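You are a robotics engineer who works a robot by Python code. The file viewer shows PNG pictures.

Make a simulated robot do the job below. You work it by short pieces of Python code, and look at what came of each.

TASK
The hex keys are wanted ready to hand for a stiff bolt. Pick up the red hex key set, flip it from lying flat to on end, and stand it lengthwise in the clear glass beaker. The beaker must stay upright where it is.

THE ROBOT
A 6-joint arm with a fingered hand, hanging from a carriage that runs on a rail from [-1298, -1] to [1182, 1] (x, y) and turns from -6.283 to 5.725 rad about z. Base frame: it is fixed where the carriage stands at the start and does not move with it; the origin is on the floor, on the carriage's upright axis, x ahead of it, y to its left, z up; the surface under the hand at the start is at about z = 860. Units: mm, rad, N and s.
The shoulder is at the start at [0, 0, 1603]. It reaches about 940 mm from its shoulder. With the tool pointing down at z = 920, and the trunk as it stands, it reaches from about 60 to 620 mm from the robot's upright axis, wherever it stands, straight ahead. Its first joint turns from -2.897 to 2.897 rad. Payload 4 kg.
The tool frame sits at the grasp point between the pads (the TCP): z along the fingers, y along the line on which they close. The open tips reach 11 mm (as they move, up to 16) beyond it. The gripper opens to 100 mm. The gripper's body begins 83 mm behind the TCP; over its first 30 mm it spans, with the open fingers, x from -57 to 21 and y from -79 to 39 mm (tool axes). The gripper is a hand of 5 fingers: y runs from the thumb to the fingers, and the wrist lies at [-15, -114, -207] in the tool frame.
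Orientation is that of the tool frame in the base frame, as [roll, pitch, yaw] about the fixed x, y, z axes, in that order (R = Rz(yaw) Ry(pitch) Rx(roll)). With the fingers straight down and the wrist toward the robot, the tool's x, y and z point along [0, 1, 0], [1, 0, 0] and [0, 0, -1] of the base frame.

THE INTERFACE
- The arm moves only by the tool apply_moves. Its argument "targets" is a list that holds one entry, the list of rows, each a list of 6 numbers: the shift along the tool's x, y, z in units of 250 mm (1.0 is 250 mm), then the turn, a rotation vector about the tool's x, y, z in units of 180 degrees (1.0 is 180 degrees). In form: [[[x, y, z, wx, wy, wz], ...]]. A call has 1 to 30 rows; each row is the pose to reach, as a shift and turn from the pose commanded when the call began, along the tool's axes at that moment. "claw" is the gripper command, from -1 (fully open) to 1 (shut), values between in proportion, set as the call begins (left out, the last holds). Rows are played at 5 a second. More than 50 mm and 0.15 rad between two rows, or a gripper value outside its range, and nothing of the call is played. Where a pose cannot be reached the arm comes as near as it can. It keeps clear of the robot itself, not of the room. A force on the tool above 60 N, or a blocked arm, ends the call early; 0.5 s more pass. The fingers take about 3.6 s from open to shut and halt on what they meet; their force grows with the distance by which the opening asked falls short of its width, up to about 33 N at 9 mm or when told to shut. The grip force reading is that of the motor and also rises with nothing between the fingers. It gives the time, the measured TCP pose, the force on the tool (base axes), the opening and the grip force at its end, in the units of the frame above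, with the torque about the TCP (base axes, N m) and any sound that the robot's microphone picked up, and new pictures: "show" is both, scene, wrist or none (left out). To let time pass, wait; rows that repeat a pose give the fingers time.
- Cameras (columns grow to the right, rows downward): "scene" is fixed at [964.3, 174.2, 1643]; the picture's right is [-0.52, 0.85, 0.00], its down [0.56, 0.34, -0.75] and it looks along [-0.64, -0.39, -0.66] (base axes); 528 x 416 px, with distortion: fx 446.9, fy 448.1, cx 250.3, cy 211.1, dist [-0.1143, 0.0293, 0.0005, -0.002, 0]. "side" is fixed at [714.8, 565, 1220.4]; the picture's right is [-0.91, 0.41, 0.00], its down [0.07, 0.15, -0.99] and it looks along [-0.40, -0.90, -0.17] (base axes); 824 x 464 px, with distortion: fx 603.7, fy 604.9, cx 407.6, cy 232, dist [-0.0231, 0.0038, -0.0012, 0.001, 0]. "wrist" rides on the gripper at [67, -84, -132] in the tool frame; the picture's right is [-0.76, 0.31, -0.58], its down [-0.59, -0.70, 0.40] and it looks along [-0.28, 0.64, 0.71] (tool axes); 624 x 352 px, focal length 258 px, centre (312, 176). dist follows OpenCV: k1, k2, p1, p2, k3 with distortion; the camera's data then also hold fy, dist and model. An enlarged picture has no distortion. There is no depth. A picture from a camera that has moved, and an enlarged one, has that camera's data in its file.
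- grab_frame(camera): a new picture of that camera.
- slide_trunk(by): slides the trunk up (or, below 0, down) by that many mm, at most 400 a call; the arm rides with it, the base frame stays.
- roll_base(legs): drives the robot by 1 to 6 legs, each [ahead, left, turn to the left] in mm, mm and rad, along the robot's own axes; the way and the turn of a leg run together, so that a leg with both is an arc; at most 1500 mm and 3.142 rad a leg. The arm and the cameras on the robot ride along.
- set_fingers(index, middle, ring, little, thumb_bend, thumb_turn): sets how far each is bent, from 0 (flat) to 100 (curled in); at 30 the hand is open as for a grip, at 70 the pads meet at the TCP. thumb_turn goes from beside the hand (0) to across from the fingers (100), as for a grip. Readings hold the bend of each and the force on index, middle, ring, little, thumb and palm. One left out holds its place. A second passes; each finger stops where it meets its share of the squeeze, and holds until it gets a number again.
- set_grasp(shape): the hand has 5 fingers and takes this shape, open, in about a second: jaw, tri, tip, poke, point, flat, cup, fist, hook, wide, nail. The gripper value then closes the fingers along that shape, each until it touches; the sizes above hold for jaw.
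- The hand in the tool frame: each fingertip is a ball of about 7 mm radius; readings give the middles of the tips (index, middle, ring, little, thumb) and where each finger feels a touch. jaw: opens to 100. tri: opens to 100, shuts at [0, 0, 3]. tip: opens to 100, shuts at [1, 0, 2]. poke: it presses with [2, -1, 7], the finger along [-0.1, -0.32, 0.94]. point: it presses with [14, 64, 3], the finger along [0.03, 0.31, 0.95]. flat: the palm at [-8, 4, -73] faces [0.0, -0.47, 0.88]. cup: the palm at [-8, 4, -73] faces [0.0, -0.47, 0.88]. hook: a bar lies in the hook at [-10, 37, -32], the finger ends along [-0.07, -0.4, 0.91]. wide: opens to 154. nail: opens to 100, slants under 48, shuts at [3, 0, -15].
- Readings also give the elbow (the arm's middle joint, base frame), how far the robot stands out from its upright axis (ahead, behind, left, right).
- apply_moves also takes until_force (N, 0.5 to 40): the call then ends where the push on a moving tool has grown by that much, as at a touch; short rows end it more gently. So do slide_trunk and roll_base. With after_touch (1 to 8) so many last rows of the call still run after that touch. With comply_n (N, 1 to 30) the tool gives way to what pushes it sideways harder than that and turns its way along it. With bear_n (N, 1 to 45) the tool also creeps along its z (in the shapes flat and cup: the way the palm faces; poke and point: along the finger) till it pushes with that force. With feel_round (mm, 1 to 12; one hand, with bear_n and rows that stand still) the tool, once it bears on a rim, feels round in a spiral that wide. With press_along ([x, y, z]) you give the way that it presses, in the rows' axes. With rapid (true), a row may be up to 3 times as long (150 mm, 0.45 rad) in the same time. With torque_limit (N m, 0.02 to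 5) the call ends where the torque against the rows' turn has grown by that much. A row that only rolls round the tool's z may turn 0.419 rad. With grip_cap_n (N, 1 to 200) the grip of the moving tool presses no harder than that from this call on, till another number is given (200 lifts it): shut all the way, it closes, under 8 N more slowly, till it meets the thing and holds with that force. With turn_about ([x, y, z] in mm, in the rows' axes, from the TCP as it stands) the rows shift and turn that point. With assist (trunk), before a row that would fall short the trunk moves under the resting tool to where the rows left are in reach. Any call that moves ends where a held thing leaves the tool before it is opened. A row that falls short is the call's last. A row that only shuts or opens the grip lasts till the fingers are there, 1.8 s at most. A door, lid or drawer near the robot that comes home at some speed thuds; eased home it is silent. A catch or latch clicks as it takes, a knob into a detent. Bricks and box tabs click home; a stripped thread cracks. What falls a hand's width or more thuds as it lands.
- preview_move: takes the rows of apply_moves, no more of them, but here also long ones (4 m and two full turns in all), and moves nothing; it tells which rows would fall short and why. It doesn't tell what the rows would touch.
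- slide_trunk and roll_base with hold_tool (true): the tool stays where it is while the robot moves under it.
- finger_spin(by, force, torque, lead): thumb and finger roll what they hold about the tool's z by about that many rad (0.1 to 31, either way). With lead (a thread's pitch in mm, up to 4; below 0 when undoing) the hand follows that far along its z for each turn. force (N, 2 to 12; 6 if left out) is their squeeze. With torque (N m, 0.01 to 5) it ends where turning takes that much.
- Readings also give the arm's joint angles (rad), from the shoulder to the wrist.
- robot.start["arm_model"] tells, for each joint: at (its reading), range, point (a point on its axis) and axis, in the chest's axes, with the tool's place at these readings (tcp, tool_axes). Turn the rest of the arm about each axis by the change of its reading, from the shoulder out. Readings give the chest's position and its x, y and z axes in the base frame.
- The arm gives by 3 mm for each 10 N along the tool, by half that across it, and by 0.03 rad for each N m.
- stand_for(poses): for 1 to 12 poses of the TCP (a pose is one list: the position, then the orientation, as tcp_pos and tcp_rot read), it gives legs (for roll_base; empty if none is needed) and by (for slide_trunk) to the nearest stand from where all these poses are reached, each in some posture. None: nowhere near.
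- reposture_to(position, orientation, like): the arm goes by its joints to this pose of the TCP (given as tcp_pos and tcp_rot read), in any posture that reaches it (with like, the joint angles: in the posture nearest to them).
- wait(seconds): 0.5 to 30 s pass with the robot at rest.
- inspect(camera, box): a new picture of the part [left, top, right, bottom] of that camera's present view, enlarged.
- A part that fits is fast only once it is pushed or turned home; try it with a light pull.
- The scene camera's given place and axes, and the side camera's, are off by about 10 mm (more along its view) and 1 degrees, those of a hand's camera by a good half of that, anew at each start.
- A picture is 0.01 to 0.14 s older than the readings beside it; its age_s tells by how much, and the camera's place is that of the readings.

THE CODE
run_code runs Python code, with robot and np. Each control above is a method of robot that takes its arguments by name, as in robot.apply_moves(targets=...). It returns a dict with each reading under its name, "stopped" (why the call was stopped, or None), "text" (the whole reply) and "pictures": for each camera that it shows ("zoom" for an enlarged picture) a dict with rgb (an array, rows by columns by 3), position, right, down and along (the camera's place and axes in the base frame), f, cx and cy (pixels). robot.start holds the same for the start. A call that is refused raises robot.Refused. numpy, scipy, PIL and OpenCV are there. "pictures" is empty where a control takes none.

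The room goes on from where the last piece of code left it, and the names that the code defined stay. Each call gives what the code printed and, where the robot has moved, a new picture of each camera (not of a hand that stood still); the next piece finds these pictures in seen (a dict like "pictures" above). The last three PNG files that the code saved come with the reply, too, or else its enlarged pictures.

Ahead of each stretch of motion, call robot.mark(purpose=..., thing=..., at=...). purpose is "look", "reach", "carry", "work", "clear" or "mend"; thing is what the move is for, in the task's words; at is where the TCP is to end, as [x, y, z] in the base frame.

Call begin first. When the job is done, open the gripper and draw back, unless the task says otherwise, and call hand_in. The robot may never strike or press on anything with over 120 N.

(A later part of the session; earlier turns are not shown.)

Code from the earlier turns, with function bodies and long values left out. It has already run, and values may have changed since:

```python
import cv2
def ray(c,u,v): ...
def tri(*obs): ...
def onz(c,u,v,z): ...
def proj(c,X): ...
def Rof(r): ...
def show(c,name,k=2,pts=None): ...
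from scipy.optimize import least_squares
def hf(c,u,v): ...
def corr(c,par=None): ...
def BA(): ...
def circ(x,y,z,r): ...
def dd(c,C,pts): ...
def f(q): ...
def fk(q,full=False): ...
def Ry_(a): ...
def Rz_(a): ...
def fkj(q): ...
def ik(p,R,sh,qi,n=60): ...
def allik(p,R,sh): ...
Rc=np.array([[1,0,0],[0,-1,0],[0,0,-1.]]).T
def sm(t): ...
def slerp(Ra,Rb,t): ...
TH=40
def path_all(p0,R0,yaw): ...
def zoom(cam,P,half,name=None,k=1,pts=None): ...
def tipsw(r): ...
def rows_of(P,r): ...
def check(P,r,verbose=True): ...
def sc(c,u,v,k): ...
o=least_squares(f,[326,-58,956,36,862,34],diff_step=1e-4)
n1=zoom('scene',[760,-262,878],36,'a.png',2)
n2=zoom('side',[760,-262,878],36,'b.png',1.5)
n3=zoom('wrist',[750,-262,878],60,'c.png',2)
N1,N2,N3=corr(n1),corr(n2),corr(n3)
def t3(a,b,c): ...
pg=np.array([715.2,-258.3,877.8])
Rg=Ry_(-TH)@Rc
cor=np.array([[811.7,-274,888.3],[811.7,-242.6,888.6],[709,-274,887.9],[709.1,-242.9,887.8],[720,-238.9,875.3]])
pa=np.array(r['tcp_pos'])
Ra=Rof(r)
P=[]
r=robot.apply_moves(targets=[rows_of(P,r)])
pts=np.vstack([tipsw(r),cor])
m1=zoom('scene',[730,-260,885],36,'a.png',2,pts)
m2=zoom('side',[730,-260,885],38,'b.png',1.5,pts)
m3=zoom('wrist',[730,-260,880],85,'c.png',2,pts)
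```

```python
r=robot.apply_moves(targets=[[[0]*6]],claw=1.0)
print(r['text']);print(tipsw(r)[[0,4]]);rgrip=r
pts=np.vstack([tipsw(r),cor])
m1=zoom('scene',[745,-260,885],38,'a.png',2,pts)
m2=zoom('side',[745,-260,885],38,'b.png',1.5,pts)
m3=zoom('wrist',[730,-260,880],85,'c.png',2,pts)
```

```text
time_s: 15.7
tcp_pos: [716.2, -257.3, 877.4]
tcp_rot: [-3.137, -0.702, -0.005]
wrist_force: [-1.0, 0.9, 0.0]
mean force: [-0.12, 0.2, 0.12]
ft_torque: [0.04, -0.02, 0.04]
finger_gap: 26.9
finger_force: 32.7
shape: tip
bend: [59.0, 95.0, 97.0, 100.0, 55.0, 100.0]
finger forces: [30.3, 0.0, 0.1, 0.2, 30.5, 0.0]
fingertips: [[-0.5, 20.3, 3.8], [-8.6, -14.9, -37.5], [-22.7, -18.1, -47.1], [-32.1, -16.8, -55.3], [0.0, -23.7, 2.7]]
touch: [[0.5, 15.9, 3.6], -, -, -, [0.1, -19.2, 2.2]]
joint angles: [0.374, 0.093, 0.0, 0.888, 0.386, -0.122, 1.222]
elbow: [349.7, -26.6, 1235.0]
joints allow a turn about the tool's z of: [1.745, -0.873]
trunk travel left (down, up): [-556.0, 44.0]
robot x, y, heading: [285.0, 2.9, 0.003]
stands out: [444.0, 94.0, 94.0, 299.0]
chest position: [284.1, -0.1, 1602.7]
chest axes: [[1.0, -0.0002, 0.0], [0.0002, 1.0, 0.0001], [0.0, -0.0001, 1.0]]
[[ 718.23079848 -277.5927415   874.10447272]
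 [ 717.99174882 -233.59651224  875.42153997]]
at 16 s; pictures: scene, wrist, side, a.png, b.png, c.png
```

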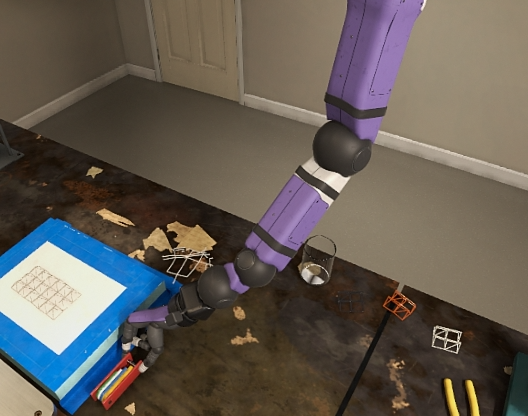

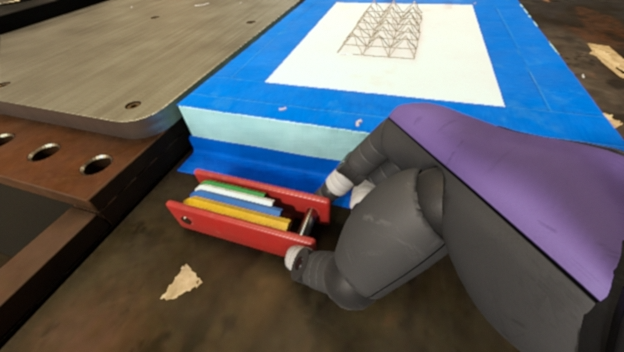

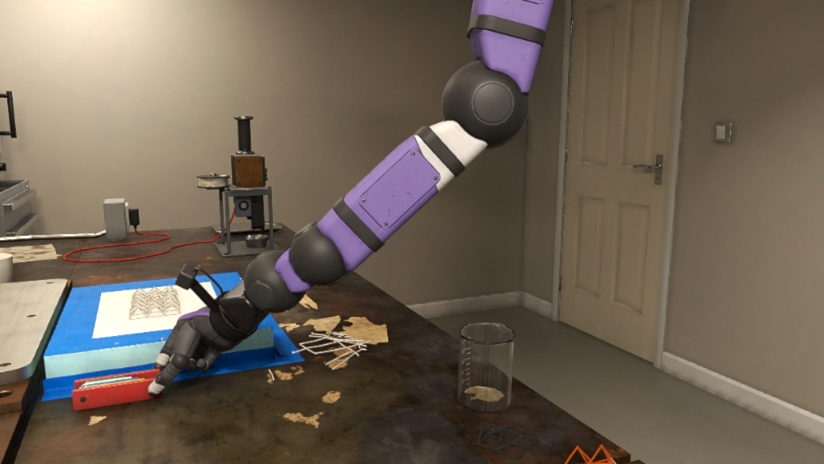

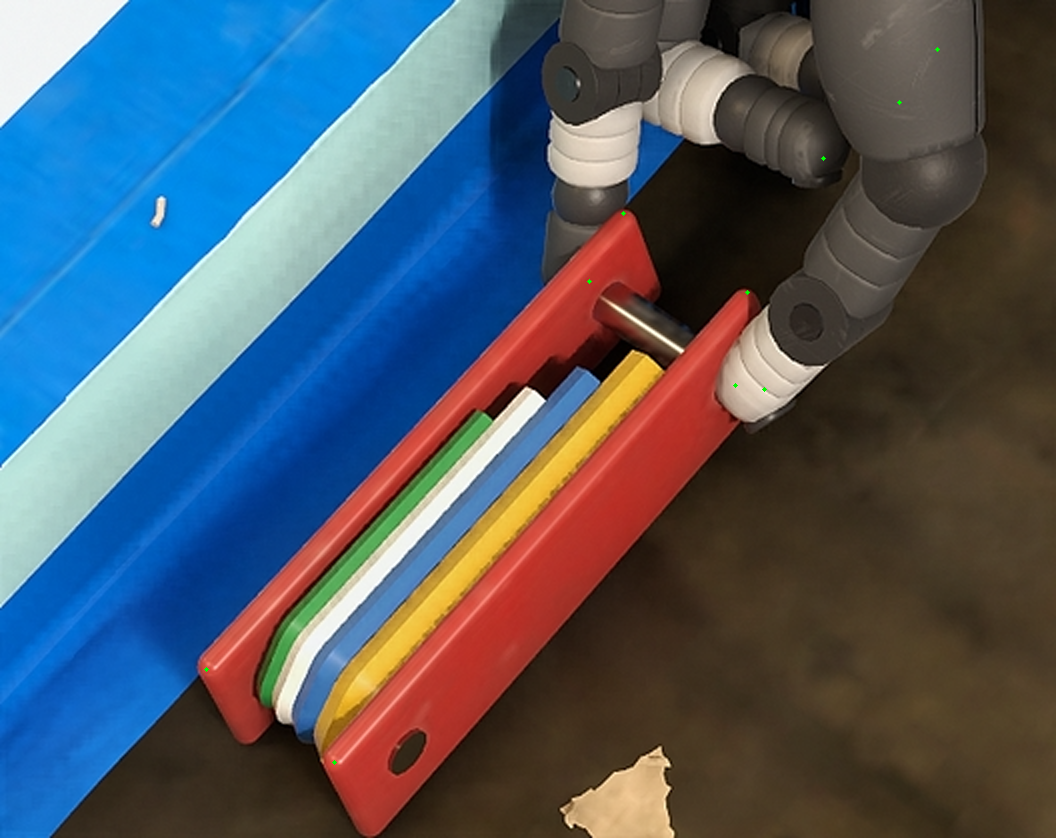

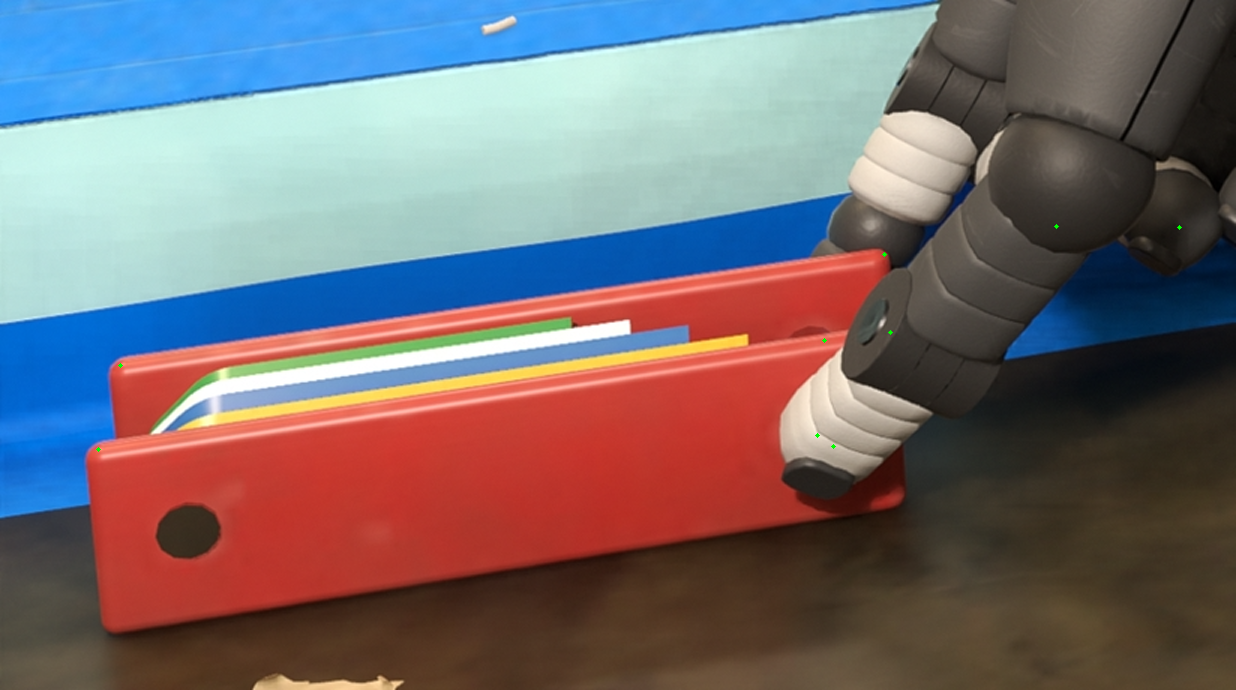

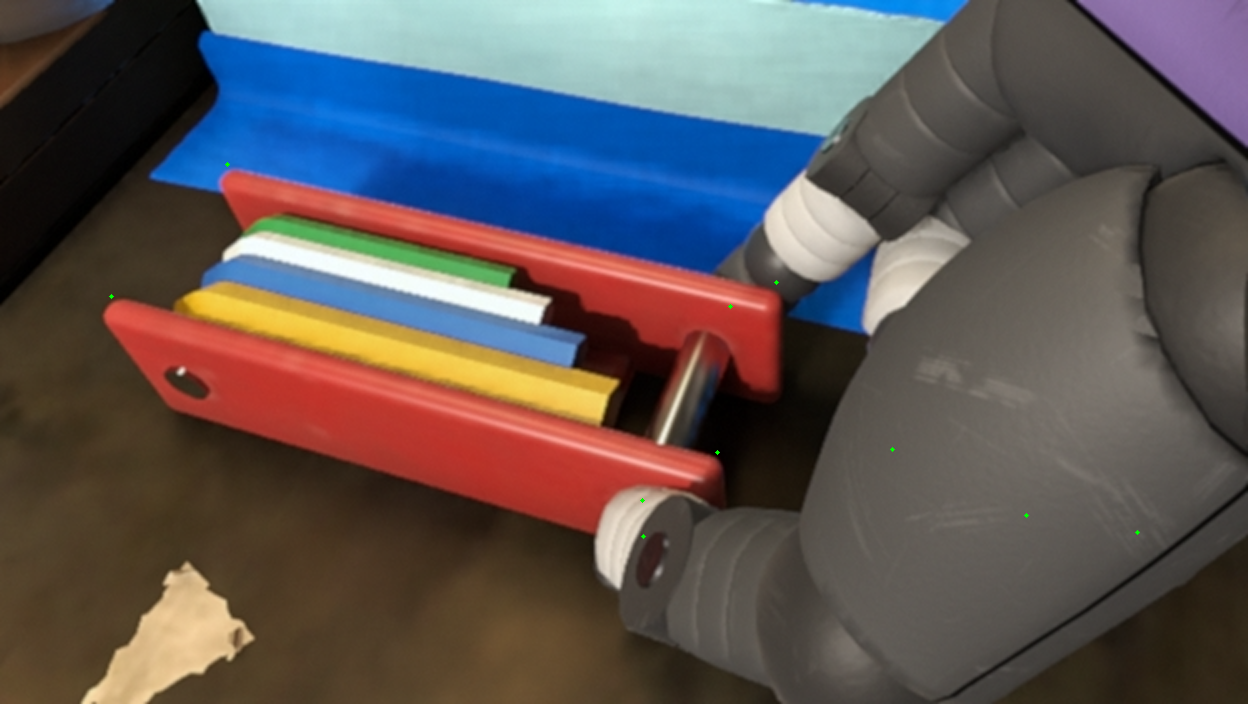

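```python
cT=np.array([0,-1.7,3.0])
c0=np.array(r['tcp_pos'])+Rof(r)@cT
YAW=105
N=30;P=[]
for i in range(1,N+1):
    a=min(i/21,1);a=.45*a+.55*sm(a)
    phi=90*a
    b=sm(np.clip((i-11)/19,0,1))
    yaw=90*a+(YAW-90)*b
    ph_=np.radians(min(phi,81.3))
    z=860.5+95*np.sin(ph_)+14.5*np.cos(ph_)+4*min(i/3,1)
    c=np.array([c0[0]+(745-c0[0])*b,c0[1]+(-57-c0[1])*b,z+(1078-960.6)*b])
    R=Rz_(yaw)@Ry_(-TH+phi)@Rc
    P.append((c-R@cT,R))
check(P,r)
print(ik(P[-1][0]-[0,0,122],P[-1][1],np.array(r['chest position']),np.array([0,0,0,2,.8,-.5,-1.])))
print(robot.preview_move(targets=[rows_of(P,r)])['text'])
```

```text
[ 716. -257.  882.] step 5 0.06 [ 0.39  0.08  0.95  0.36 -0.18  1.14] 0.0 0.91
[ 717. -257.  889.] step 6 0.071 [ 0.41  0.07  1.02  0.32 -0.26  1.06] 0.0 0.98
[ 717. -258.  895.] step 7 0.084 [ 0.43  0.06  1.08  0.29 -0.34  0.96] 0.0 1.05
[ 717. -258.  902.] step 6 0.096 [ 0.45  0.06  1.13  0.27 -0.42  0.86] 0.0 1.1
[ 717. -258.  908.] step 7 0.106 [ 0.46  0.06  1.18  0.26 -0.5   0.74] 0.0 1.14
[ 718. -258.  915.] step 7 0.115 [ 0.46  0.07  1.21  0.26 -0.58  0.62] 0.0 1.18
[ 718. -257.  923.] step 7 0.122 [ 0.45  0.08  1.24  0.28 -0.65  0.49] 0.0 1.19
[ 719. -257.  929.] step 7 0.128 [ 0.44  0.1   1.26  0.31 -0.71  0.35] 0.0 1.15
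[ 719. -257.  936.] step 7 0.132 [ 0.41  0.11  1.27  0.36 -0.75  0.2 ] 0.0 1.1
[ 719. -257.  942.] step 6 0.134 [ 0.38  0.12  1.28  0.42 -0.78  0.04] 0.0 1.05
[ 720. -256.  948.] step 5 0.135 [ 0.35  0.13  1.29  0.48 -0.78 -0.11] 0.0 0.99
[ 720. -254.  953.] step 6 0.135 [ 0.31  0.14  1.29  0.54 -0.77 -0.26] 0.0 0.93
[ 721. -250.  960.] step 8 0.136 [ 0.27  0.13  1.31  0.59 -0.75 -0.39] 0.0 0.88
[ 722. -242.  967.] step 10 0.134 [ 0.22  0.11  1.34  0.63 -0.72 -0.52] 0.0 0.83
[ 723. -232.  974.] step 13 0.131 [ 0.17  0.09  1.37  0.67 -0.69 -0.64] 0.0 0.8
[ 725. -220.  982.] step 14 0.126 [ 0.12  0.06  1.4   0.69 -0.65 -0.74] 0.0 0.77
[ 726. -207.  991.] step 16 0.119 [ 0.07  0.03  1.44  0.71 -0.61 -0.82] 0.0 0.76
[ 728. -193.  999.] step 17 0.11 [ 0.02 -0.    1.47  0.72 -0.57 -0.89] 0.0 0.75
[ 730. -177. 1008.] step 18 0.099 [-0.03 -0.03  1.51  0.73 -0.53 -0.95] 0.0 0.74
[ 732. -162. 1017.] step 18 0.086 [-0.07 -0.06  1.54  0.74 -0.51 -1.  ] 0.0 0.73
[ 734. -146. 1026.] step 18 0.072 [-0.12 -0.08  1.58  0.75 -0.49 -1.05] 0.0 0.72
[ 736. -130. 1035.] step 18 0.02 [-0.17 -0.08  1.61  0.79 -0.51 -1.07] 0.0 0.68
[ 738. -115. 1044.] step 18 0.02 [-0.22 -0.08  1.64  0.82 -0.53 -1.09] 0.0 0.64
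[ 740. -101. 1052.] step 17 0.019 [-0.26 -0.08  1.66  0.86 -0.55 -1.12] 0.0 0.61
[ 742.  -88. 1060.] step 15 0.017 [-0.3  -0.07  1.69  0.89 -0.56 -1.14] 0.0 0.57
[ 743.  -77. 1067.] step 13 0.015 [-0.33 -0.07  1.7   0.92 -0.58 -1.16] 0.0 0.54
[ 744.  -68. 1072.] step 11 0.012 [-0.36 -0.06  1.72  0.95 -0.59 -1.18] 0.0 0.52
[ 745.  -60. 1076.] step 8 0.009 [-0.38 -0.06  1.73  0.97 -0.6  -1.19] 0.001 0.5
[ 746.  -56. 1079.] step 5 0.006 [-0.39 -0.06  1.73  0.98 -0.6  -1.2 ] 0.0 0.49
[ 746.  -54. 1080.] step 2 0.002 [-0.39 -0.06  1.73  0.98 -0.6  -1.21] 0.0 0.48
(array([-0.36363819, -0.00630524,  0.        ,  1.26645993,  0.78703975, -0.33082022, -0.84814688]), np.float64(1.3906154015905691e-05), np.float64(0.6790402526097823))
every row is in reach
fingertips at the last pose, as now bent (base frame): [[766.0, -52.0, 1077.0], [725.0, -36.0, 1111.0], [723.0, -38.0, 1128.0], [724.0, -37.0, 1141.0], [723.0, -62.0, 1079.0]]
at 16 s; pictures: scene, wrist, side
```

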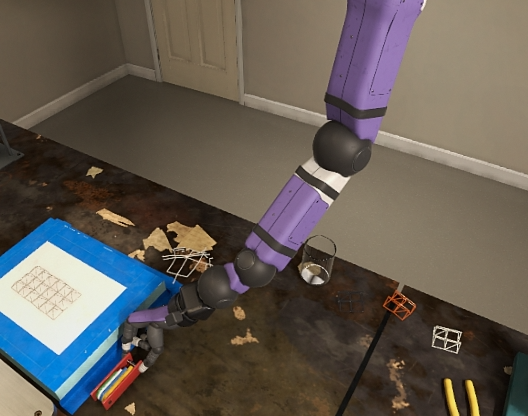

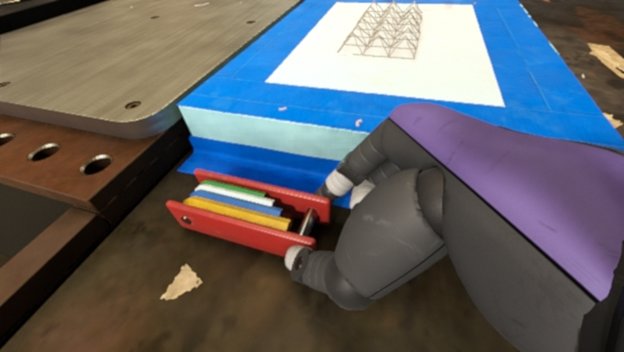

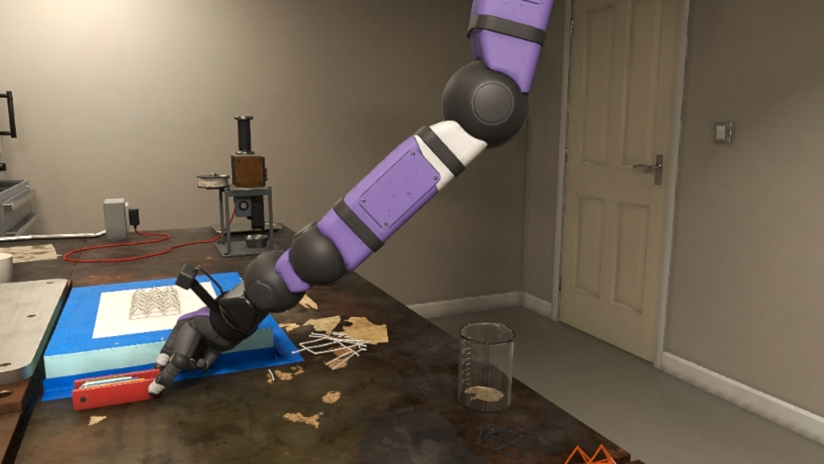

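```python
robot.mark(purpose="carry",thing="red hex key set",at=[325,-55,961])
r=robot.apply_moves(targets=[rows_of(P,r)])
print(r['text']);print(tipsw(r)[[0,4]])
boxW=np.array([[x,y,z] for x in (708.3,812.5) for y in (-276,-240.5) for z in (860.7,889.7)]+[[801.2,-239.4,875.5],[801.2,-277.2,875.5]])
boxT=(boxW-np.array(rgrip['tcp_pos']))@Rof(rgrip)
def boxw(r): return np.array(r['tcp_pos'])+boxT@Rof(r).T
pts=np.vstack([tipsw(r)[[0,4]],boxw(r)]);cc=boxw(r)[:8].mean(0)
m1=zoom('scene',cc,50,'a.png',2,pts)
m2=zoom('side',cc,70,'b.png',1.5,pts)
m3=zoom('wrist',cc,85,'c.png',2,pts)
```

```text
time_s: 22.1
tcp_pos: [746.8, -53.3, 1080.4]
tcp_rot: [-3.131, 0.875, 1.838]
wrist_force: [0.4, 1.3, -1.4]
ft_torque: [0.0, 0.0, 0.0]
finger_gap: 26.0
finger_force: 32.5
shape: tip
bend: [58.0, 100.0, 100.0, 100.0, 55.0, 100.0]
finger forces: [29.5, 0.1, 0.1, 0.0, 29.2, 0.0]
fingertips: [[-0.5, 20.3, 3.8], [-8.2, -14.6, -49.1], [-23.0, -19.7, -55.4], [-32.0, -17.1, -62.8], [1.0, -23.7, 2.3]]
touch: [[-0.2, 16.9, 4.1], -, -, -, [1.1, -18.6, 1.9]]
joint angles: [-0.4, -0.052, 0.0, 1.73, 0.995, -0.604, -1.216]
elbow: [299.8, 5.7, 1230.4]
joints allow a turn about the tool's z of: [0.873, -0.873]
trunk travel left (down, up): [-556.0, 44.0]
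robot x, y, heading: [285.0, 2.9, 0.003]
stands out: [491.0, 94.0, 159.0, 94.0]
chest position: [284.1, -0.1, 1602.7]
chest axes: [[1.0, -0.0002, -0.0001], [0.0002, 1.0, 0.0], [0.0001, 0.0, 1.0]]
[[ 767.23795203  -51.23232455 1078.21028881]
 [ 724.16479354  -60.46223054 1078.31916305]]
at 22 s; pictures: scene, wrist, side, a.png, b.png, c.png
```

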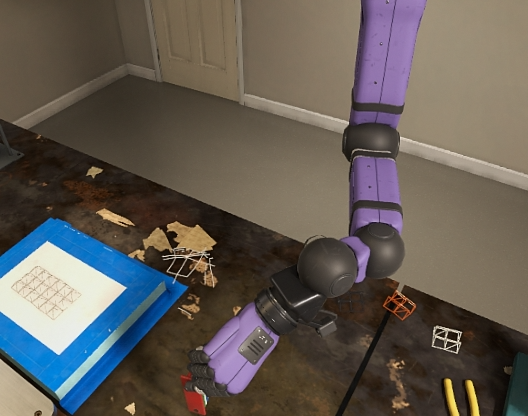

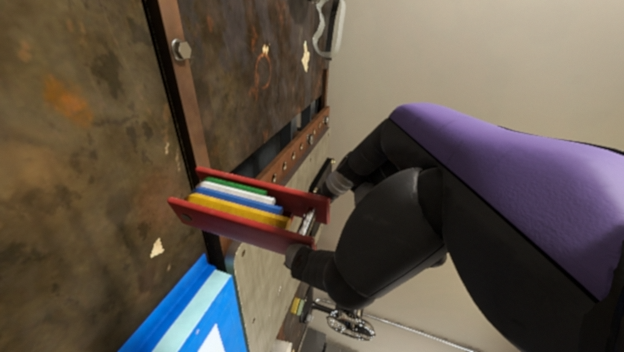

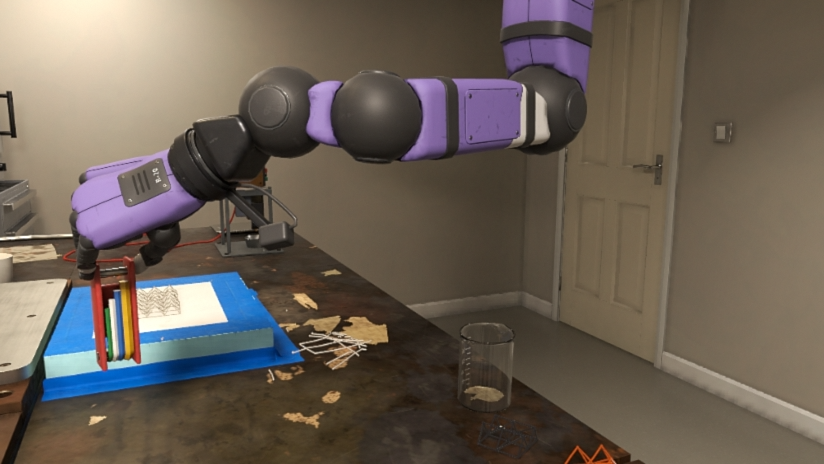

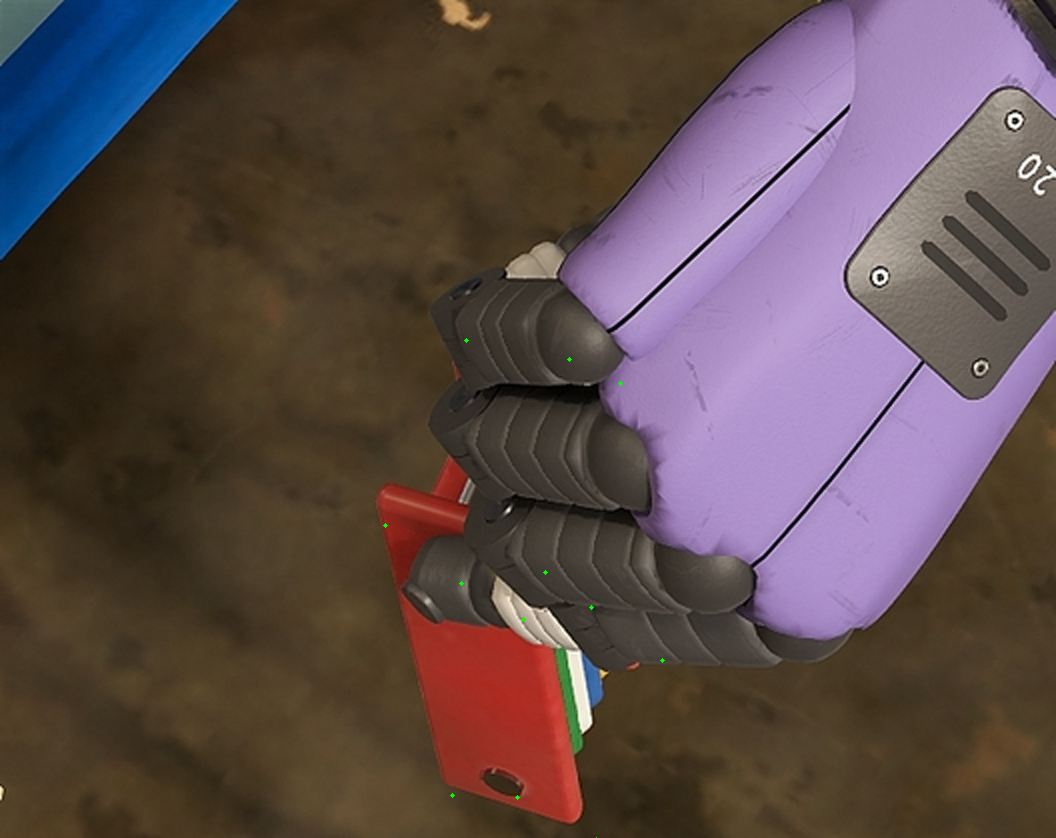

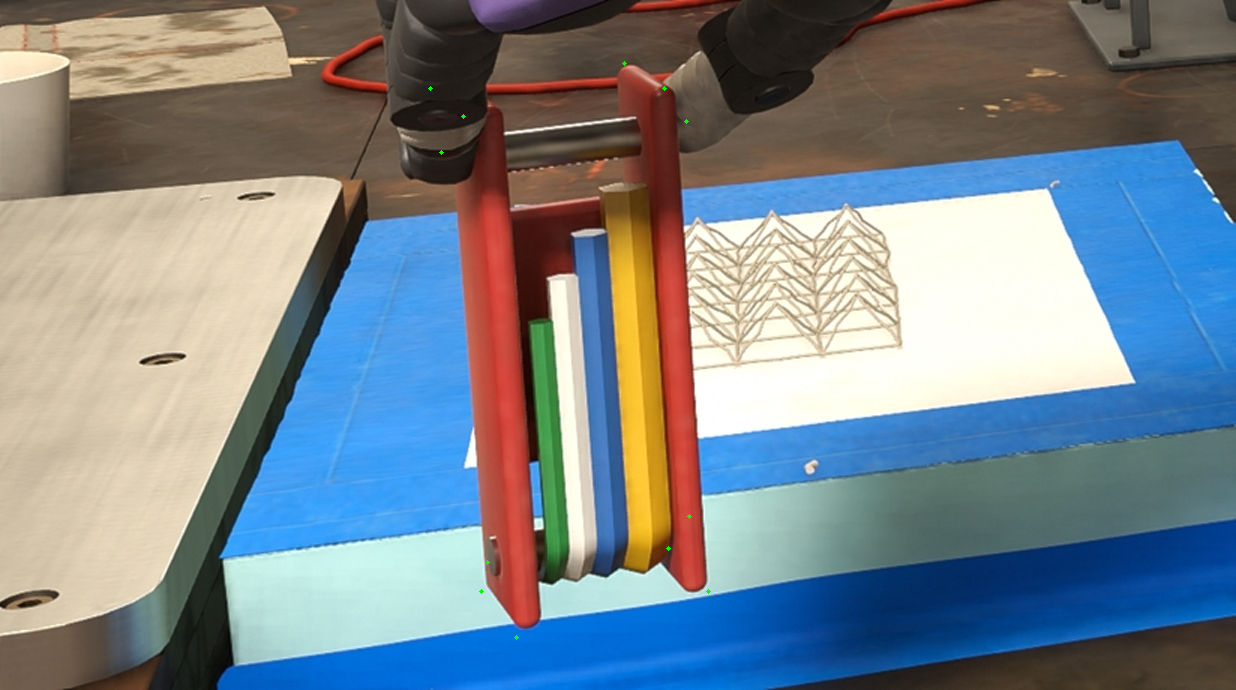

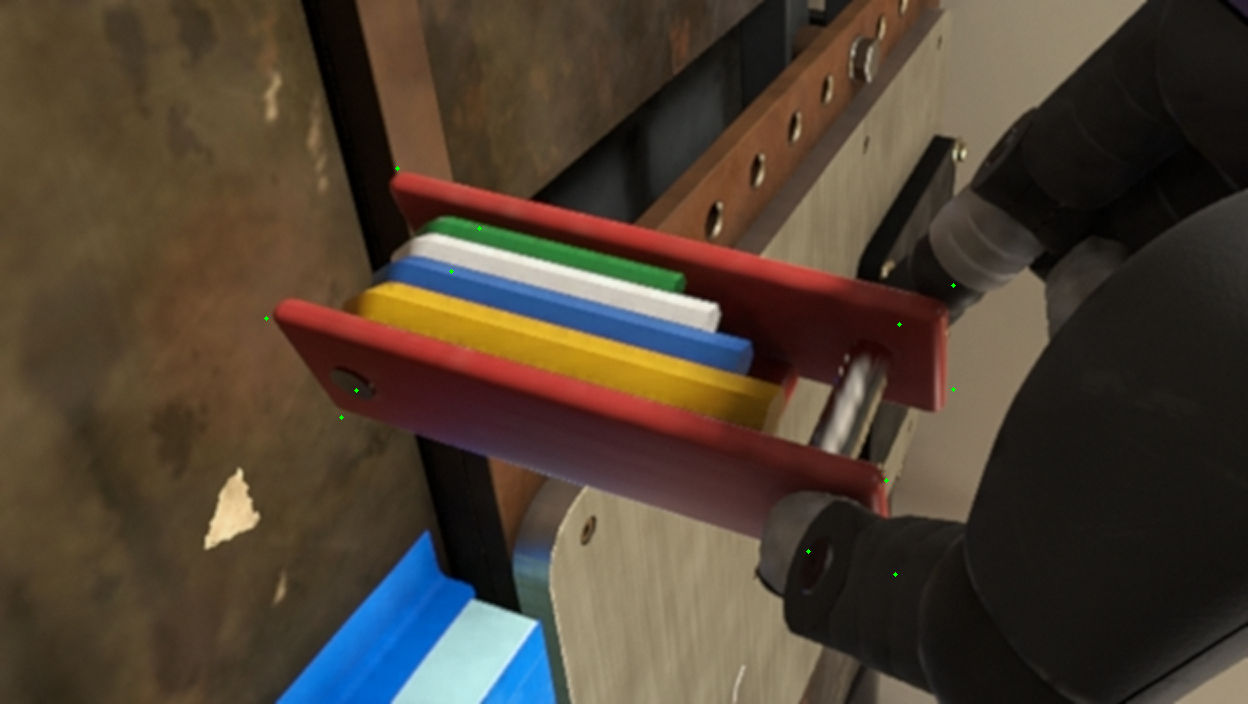

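```python
print(cc)
r=robot.roll_base(legs=[[float(325-cc[0]),0,0]])
print(r['text']);print(tipsw(r)[[0,4]])
BK=o.x.copy()
def ring(): return np.vstack([circ(BK[0],BK[1],BK[2],BK[3])[::60],circ(BK[0],BK[1],BK[4],BK[5])[::60]])
pts=np.vstack([tipsw(r)[[0,4]],boxw(r),ring()]);cc=boxw(r)[:8].mean(0);print(cc)
m1=zoom('scene',[325,-57,970],52,'a.png',2,pts)
m2=zoom('side',[325,-57,975],105,'b.png',2,pts)
m3=zoom('wrist',[325,-57,960],100,'c.png',2,pts)
```

```text
[ 747.9822446   -55.54462449 1036.20784619]
time_s: 24.8
tcp_pos: [327.0, -49.7, 1081.0]
tcp_rot: [-3.131, 0.875, 1.845]
wrist_force: [0.3, 0.8, -2.2]
ft_torque: [-0.02, 0.02, 0.05]
finger_gap: 26.0
finger_force: 33.2
shape: tip
bend: [58.0, 100.0, 100.0, 100.0, 55.0, 100.0]
finger forces: [29.7, 0.0, 0.0, 0.0, 29.5, 0.1]
fingertips: [[-0.5, 20.3, 3.8], [-8.2, -14.6, -49.1], [-23.0, -19.7, -55.4], [-32.0, -17.1, -62.8], [0.5, -23.6, 1.9]]
touch: [[0.6, 17.0, 4.1], -, -, -, [0.3, -18.6, 1.5]]
joint angles: [-0.398, -0.051, 0.0, 1.73, 0.993, -0.604, -1.216]
elbow: [-118.8, 7.0, 1229.3]
trunk travel left (down, up): [-556.0, 44.0]
robot x, y, heading: [-134.9, -3.1, 0.007]
stands out: [491.0, 94.0, 159.0, 94.0]
chest position: [-134.8, -0.5, 1603.7]
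chest axes: [[1.0, 0.0063, -0.0001], [-0.0063, 1.0, 0.0], [0.0001, 0.0, 1.0]]
[[ 347.42297769  -47.48931071 1078.81028881]
 [ 304.51969593  -57.00605302 1079.55864019]]
[ 328.19792787  -51.93629385 1036.80784619]
at 25 s; pictures: scene, wrist, side, a.png, b.png, c.png
```

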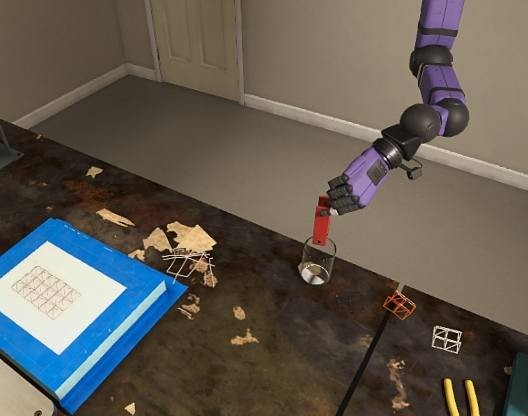

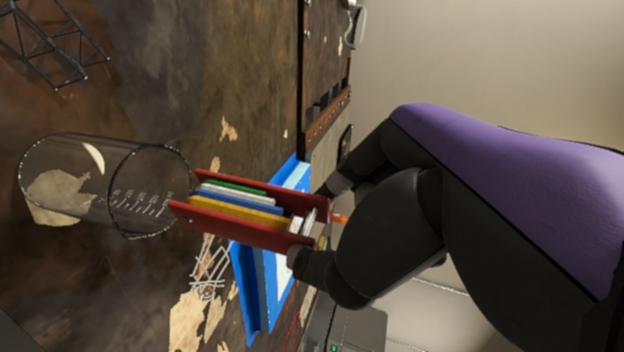

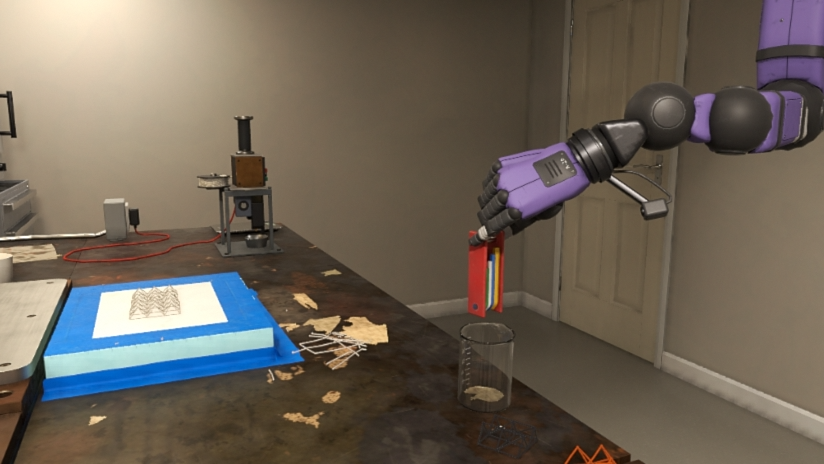

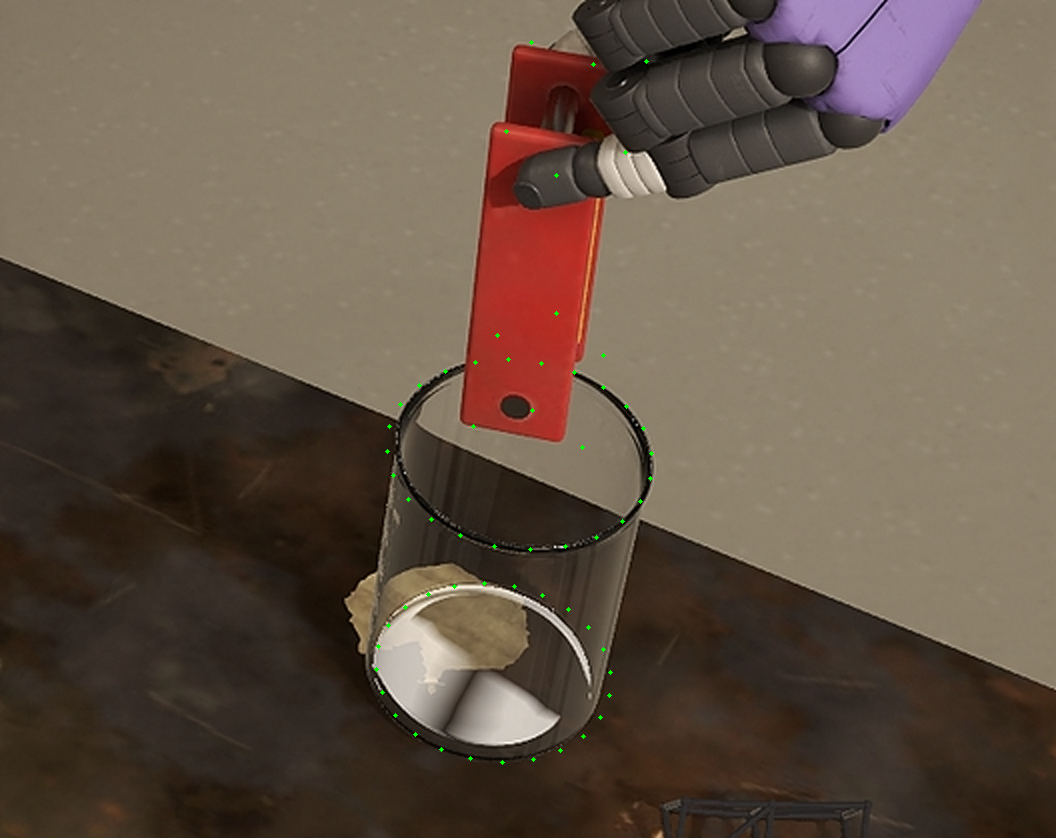

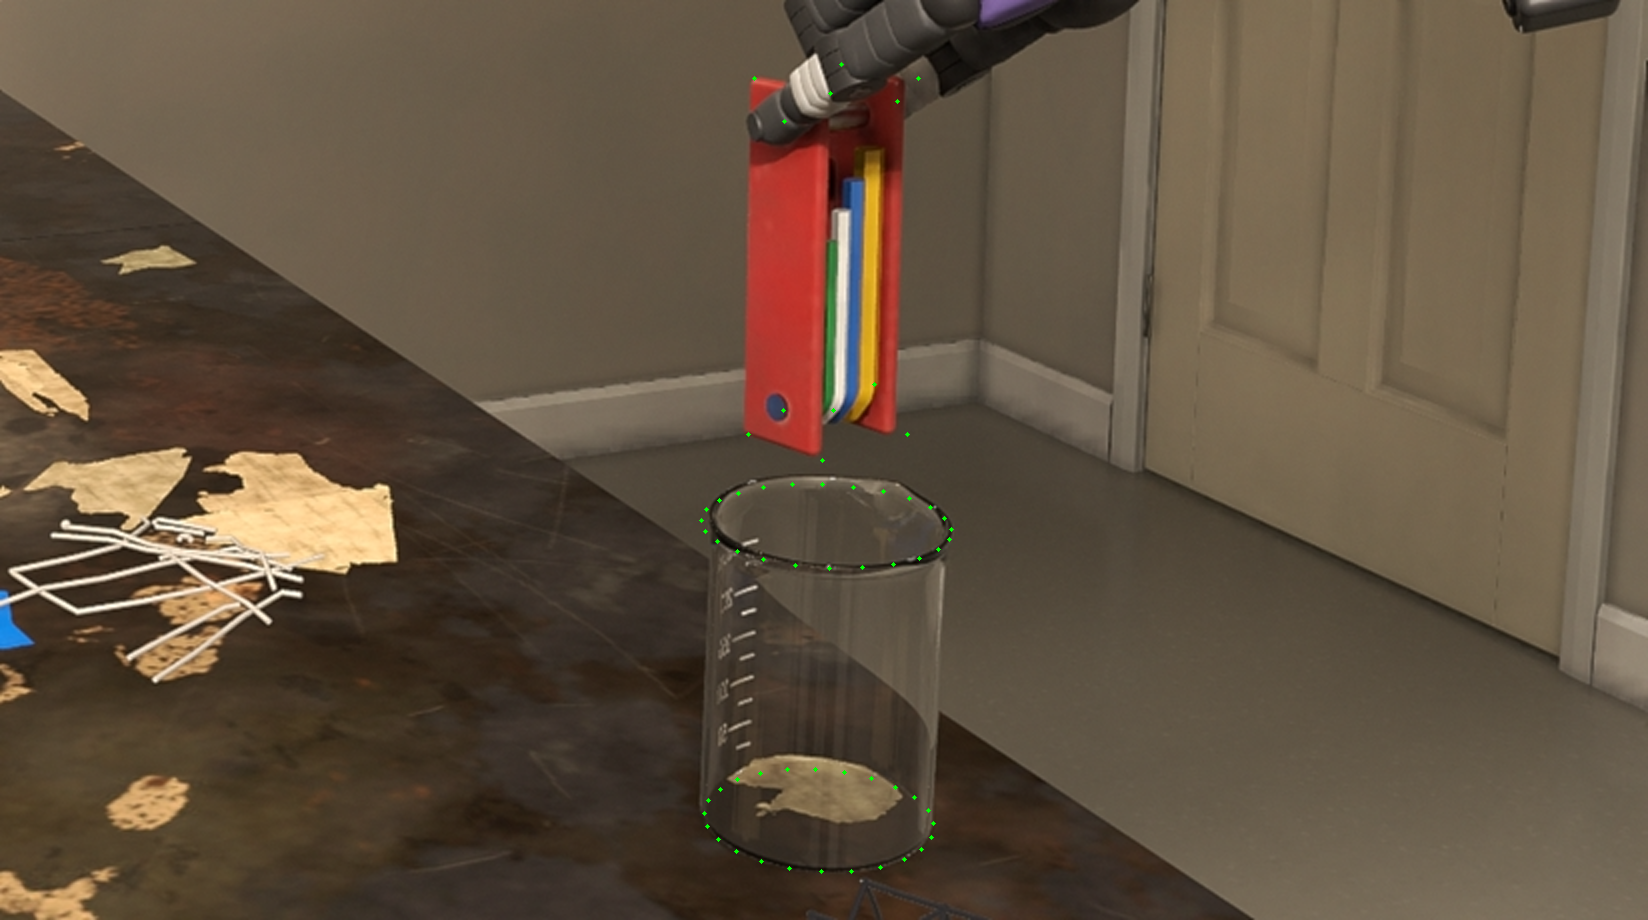

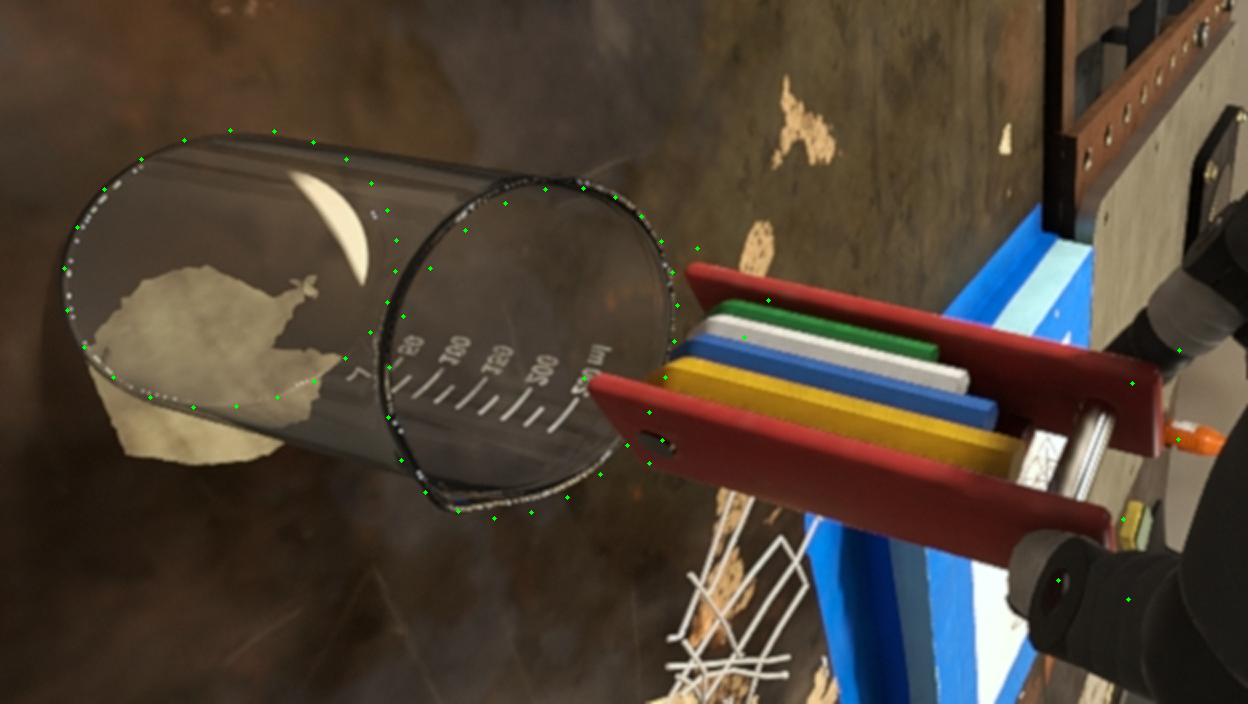

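```python
M1,M2,M3=corr(m1),corr(m2),corr(m3)
A=tri(hf(M1,461,421),hf(M2,745,432));B=tri(hf(M1,563,441),hf(M2,816,455));C=tri(hf(M1,494,125),hf(M2,752,78));D=tri(hf(M1,582,359),hf(M2,892,433));pin=tri(hf(M1,515,407),hf(M2,777,407))
print(A,B,C,D,pin,sep='\n')
ax=C[0]-A[0];print('axis',ax/np.linalg.norm(ax),'bottom centre',(A[0]+D[0])/2)
print('with wrist',tri(hf(M1,563,439),hf(M2,818,453),hf(M3,692,267)),tri(hf(M1,582,359),hf(M2,892,433),hf(M3,592,380)))
for zz in (955,957):
  for c,pp in ((M1,[(398,440),(410,490),(460,535),(530,550),(600,535),(640,503),(652,465),(635,415),(590,378),(420,388)]),(M2,[(707,520),(740,552),(830,568),(915,558),(950,528),(925,497),(810,477),(740,490)]),(M3,[(382,350),(398,285),(450,220),(540,180),(620,200),(665,260),(673,320),(600,460),(540,495),(392,420)])):
    Q=np.array([onz(*hf(c,*p),zz)[:2] for p in pp]);print(zz,cv2.fitEllipse(Q.astype(np.float32)))
for c,pp in ((M1,[(370,660),(378,700),(430,745),(500,760),(565,745),(597,712)]),(M2,[(702,810),(730,848),(815,871),(900,860),(931,828)]),(M3,[(230,135),(150,158),(90,205),(65,280),(85,350),(150,398)])):
    Q=np.array([onz(*hf(c,*p),863)[:2] for p in pp]);oo=least_squares(lambda q:np.linalg.norm(Q-q[:2],axis=1)-q[2],[325,-57,33]);print('base',oo.x.round(1))
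```

```text
(array([347.8, -65.4, 984. ]), [0.3, 0.3])
(array([340.1, -39.2, 983.8]), [0.5, 0.5])
(array([ 348.1,  -64.6, 1088.2]), [0.1, 0.1])
(array([309.4, -47.7, 983.8]), [0.5, 0.5])
(array([345.8, -51.4, 995.1]), [0.5, 0.5])
axis [0.00287898 0.00767729 0.99996638] bottom centre [328.6  -56.55 983.9 ]
with wrist (array([339.7, -38.7, 983.9]), [0.9, 0.9, 1.0]) (array([309.7, -47. , 983.6]), [0.8, 0.7, 1.1])
955 ((323.2746887207031, -56.42763137817383), (69.62386322021484, 73.31353759765625), 116.07915496826172)
955 ((321.1171569824219, -61.226993560791016), (70.36641693115234, 80.5125961303711), 136.76995849609375)
955 ((325.1840515136719, -54.62592697143555), (68.57759094238281, 74.09638214111328), 31.27240753173828)
957 ((325.1081237792969, -55.77383041381836), (69.39057922363281, 73.13631439208984), 117.12364196777344)
957 ((324.1600646972656, -56.40575408935547), (69.80113983154297, 79.94319152832031), 136.538330078125)
957 ((323.7307434082031, -53.143795013427734), (67.74077606201172, 73.1357192993164), 31.996326446533203)
base [323.9 -59.2  34.3]
base [324.  -59.4  33.9]
base [324.4 -57.8  33.4]
at 25 s; pictures: none, as the robot has not moved
```

```python
pa=np.array(r['tcp_pos']);Ra=Rof(r)
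d=np.array([-3.2,-0.6,-107])
robot.mark(purpose="carry",thing="red hex key set",at=(pa+[-3.2,-.6,-120]).round(1).tolist())
P=[]
for t in np.linspace(0,1,11)[1:]:
    w=min(1,t/.3);P.append((pa+d*[w,w,.3*t+.7*sm(t)],Ra))
r=robot.apply_moves(targets=[rows_of(P,r)])
print(r['text']);print(tipsw(r)[[0,4]])
m1=zoom('scene',[325,-57,930],38,'a.png',2)
m2=zoom('side',[325,-57,930],68,'b.png',2)
m3=zoom('wrist',[325,-57,945],90,'c.png',2)
```

```text
time_s: 27.0
tcp_pos: [322.4, -51.8, 973.0]
tcp_rot: [-3.128, 0.875, 1.847]
wrist_force: [-0.5, -0.6, -2.6]
ft_torque: [-0.04, 0.03, -0.02]
finger_gap: 26.0
finger_force: 33.5
shape: tip
bend: [58.0, 100.0, 100.0, 100.0, 55.0, 100.0]
finger forces: [29.6, 0.1, 0.0, 0.0, 29.4, 0.0]
fingertips: [[-0.5, 20.3, 3.8], [-8.2, -14.6, -49.1], [-23.0, -19.7, -55.4], [-32.0, -17.1, -62.8], [0.4, -23.5, 1.8]]
touch: [[-0.5, 17.5, 3.6], -, -, -, [-0.1, -18.4, 1.5]]
joint angles: [-0.372, -0.026, 0.0, 1.34, 0.813, -0.375, -0.895]
elbow: [-109.4, 10.1, 1232.8]
joints allow a turn about the tool's z of: [0.698, -2.094]
trunk travel left (down, up): [-556.0, 44.0]
robot x, y, heading: [-135.4, -3.1, 0.007]
stands out: [488.0, 94.0, 148.0, 94.0]
chest position: [-135.3, -0.5, 1603.7]
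chest axes: [[1.0, 0.0063, -0.0001], [-0.0063, 1.0, 0.0], [0.0001, 0.0, 1.0]]
[[342.81955723 -49.59664525 970.77134333]
 [300.00920444 -59.06118722 971.74404047]]
at 27 s; pictures: scene, wrist, side, a.png, b.png, c.png
```

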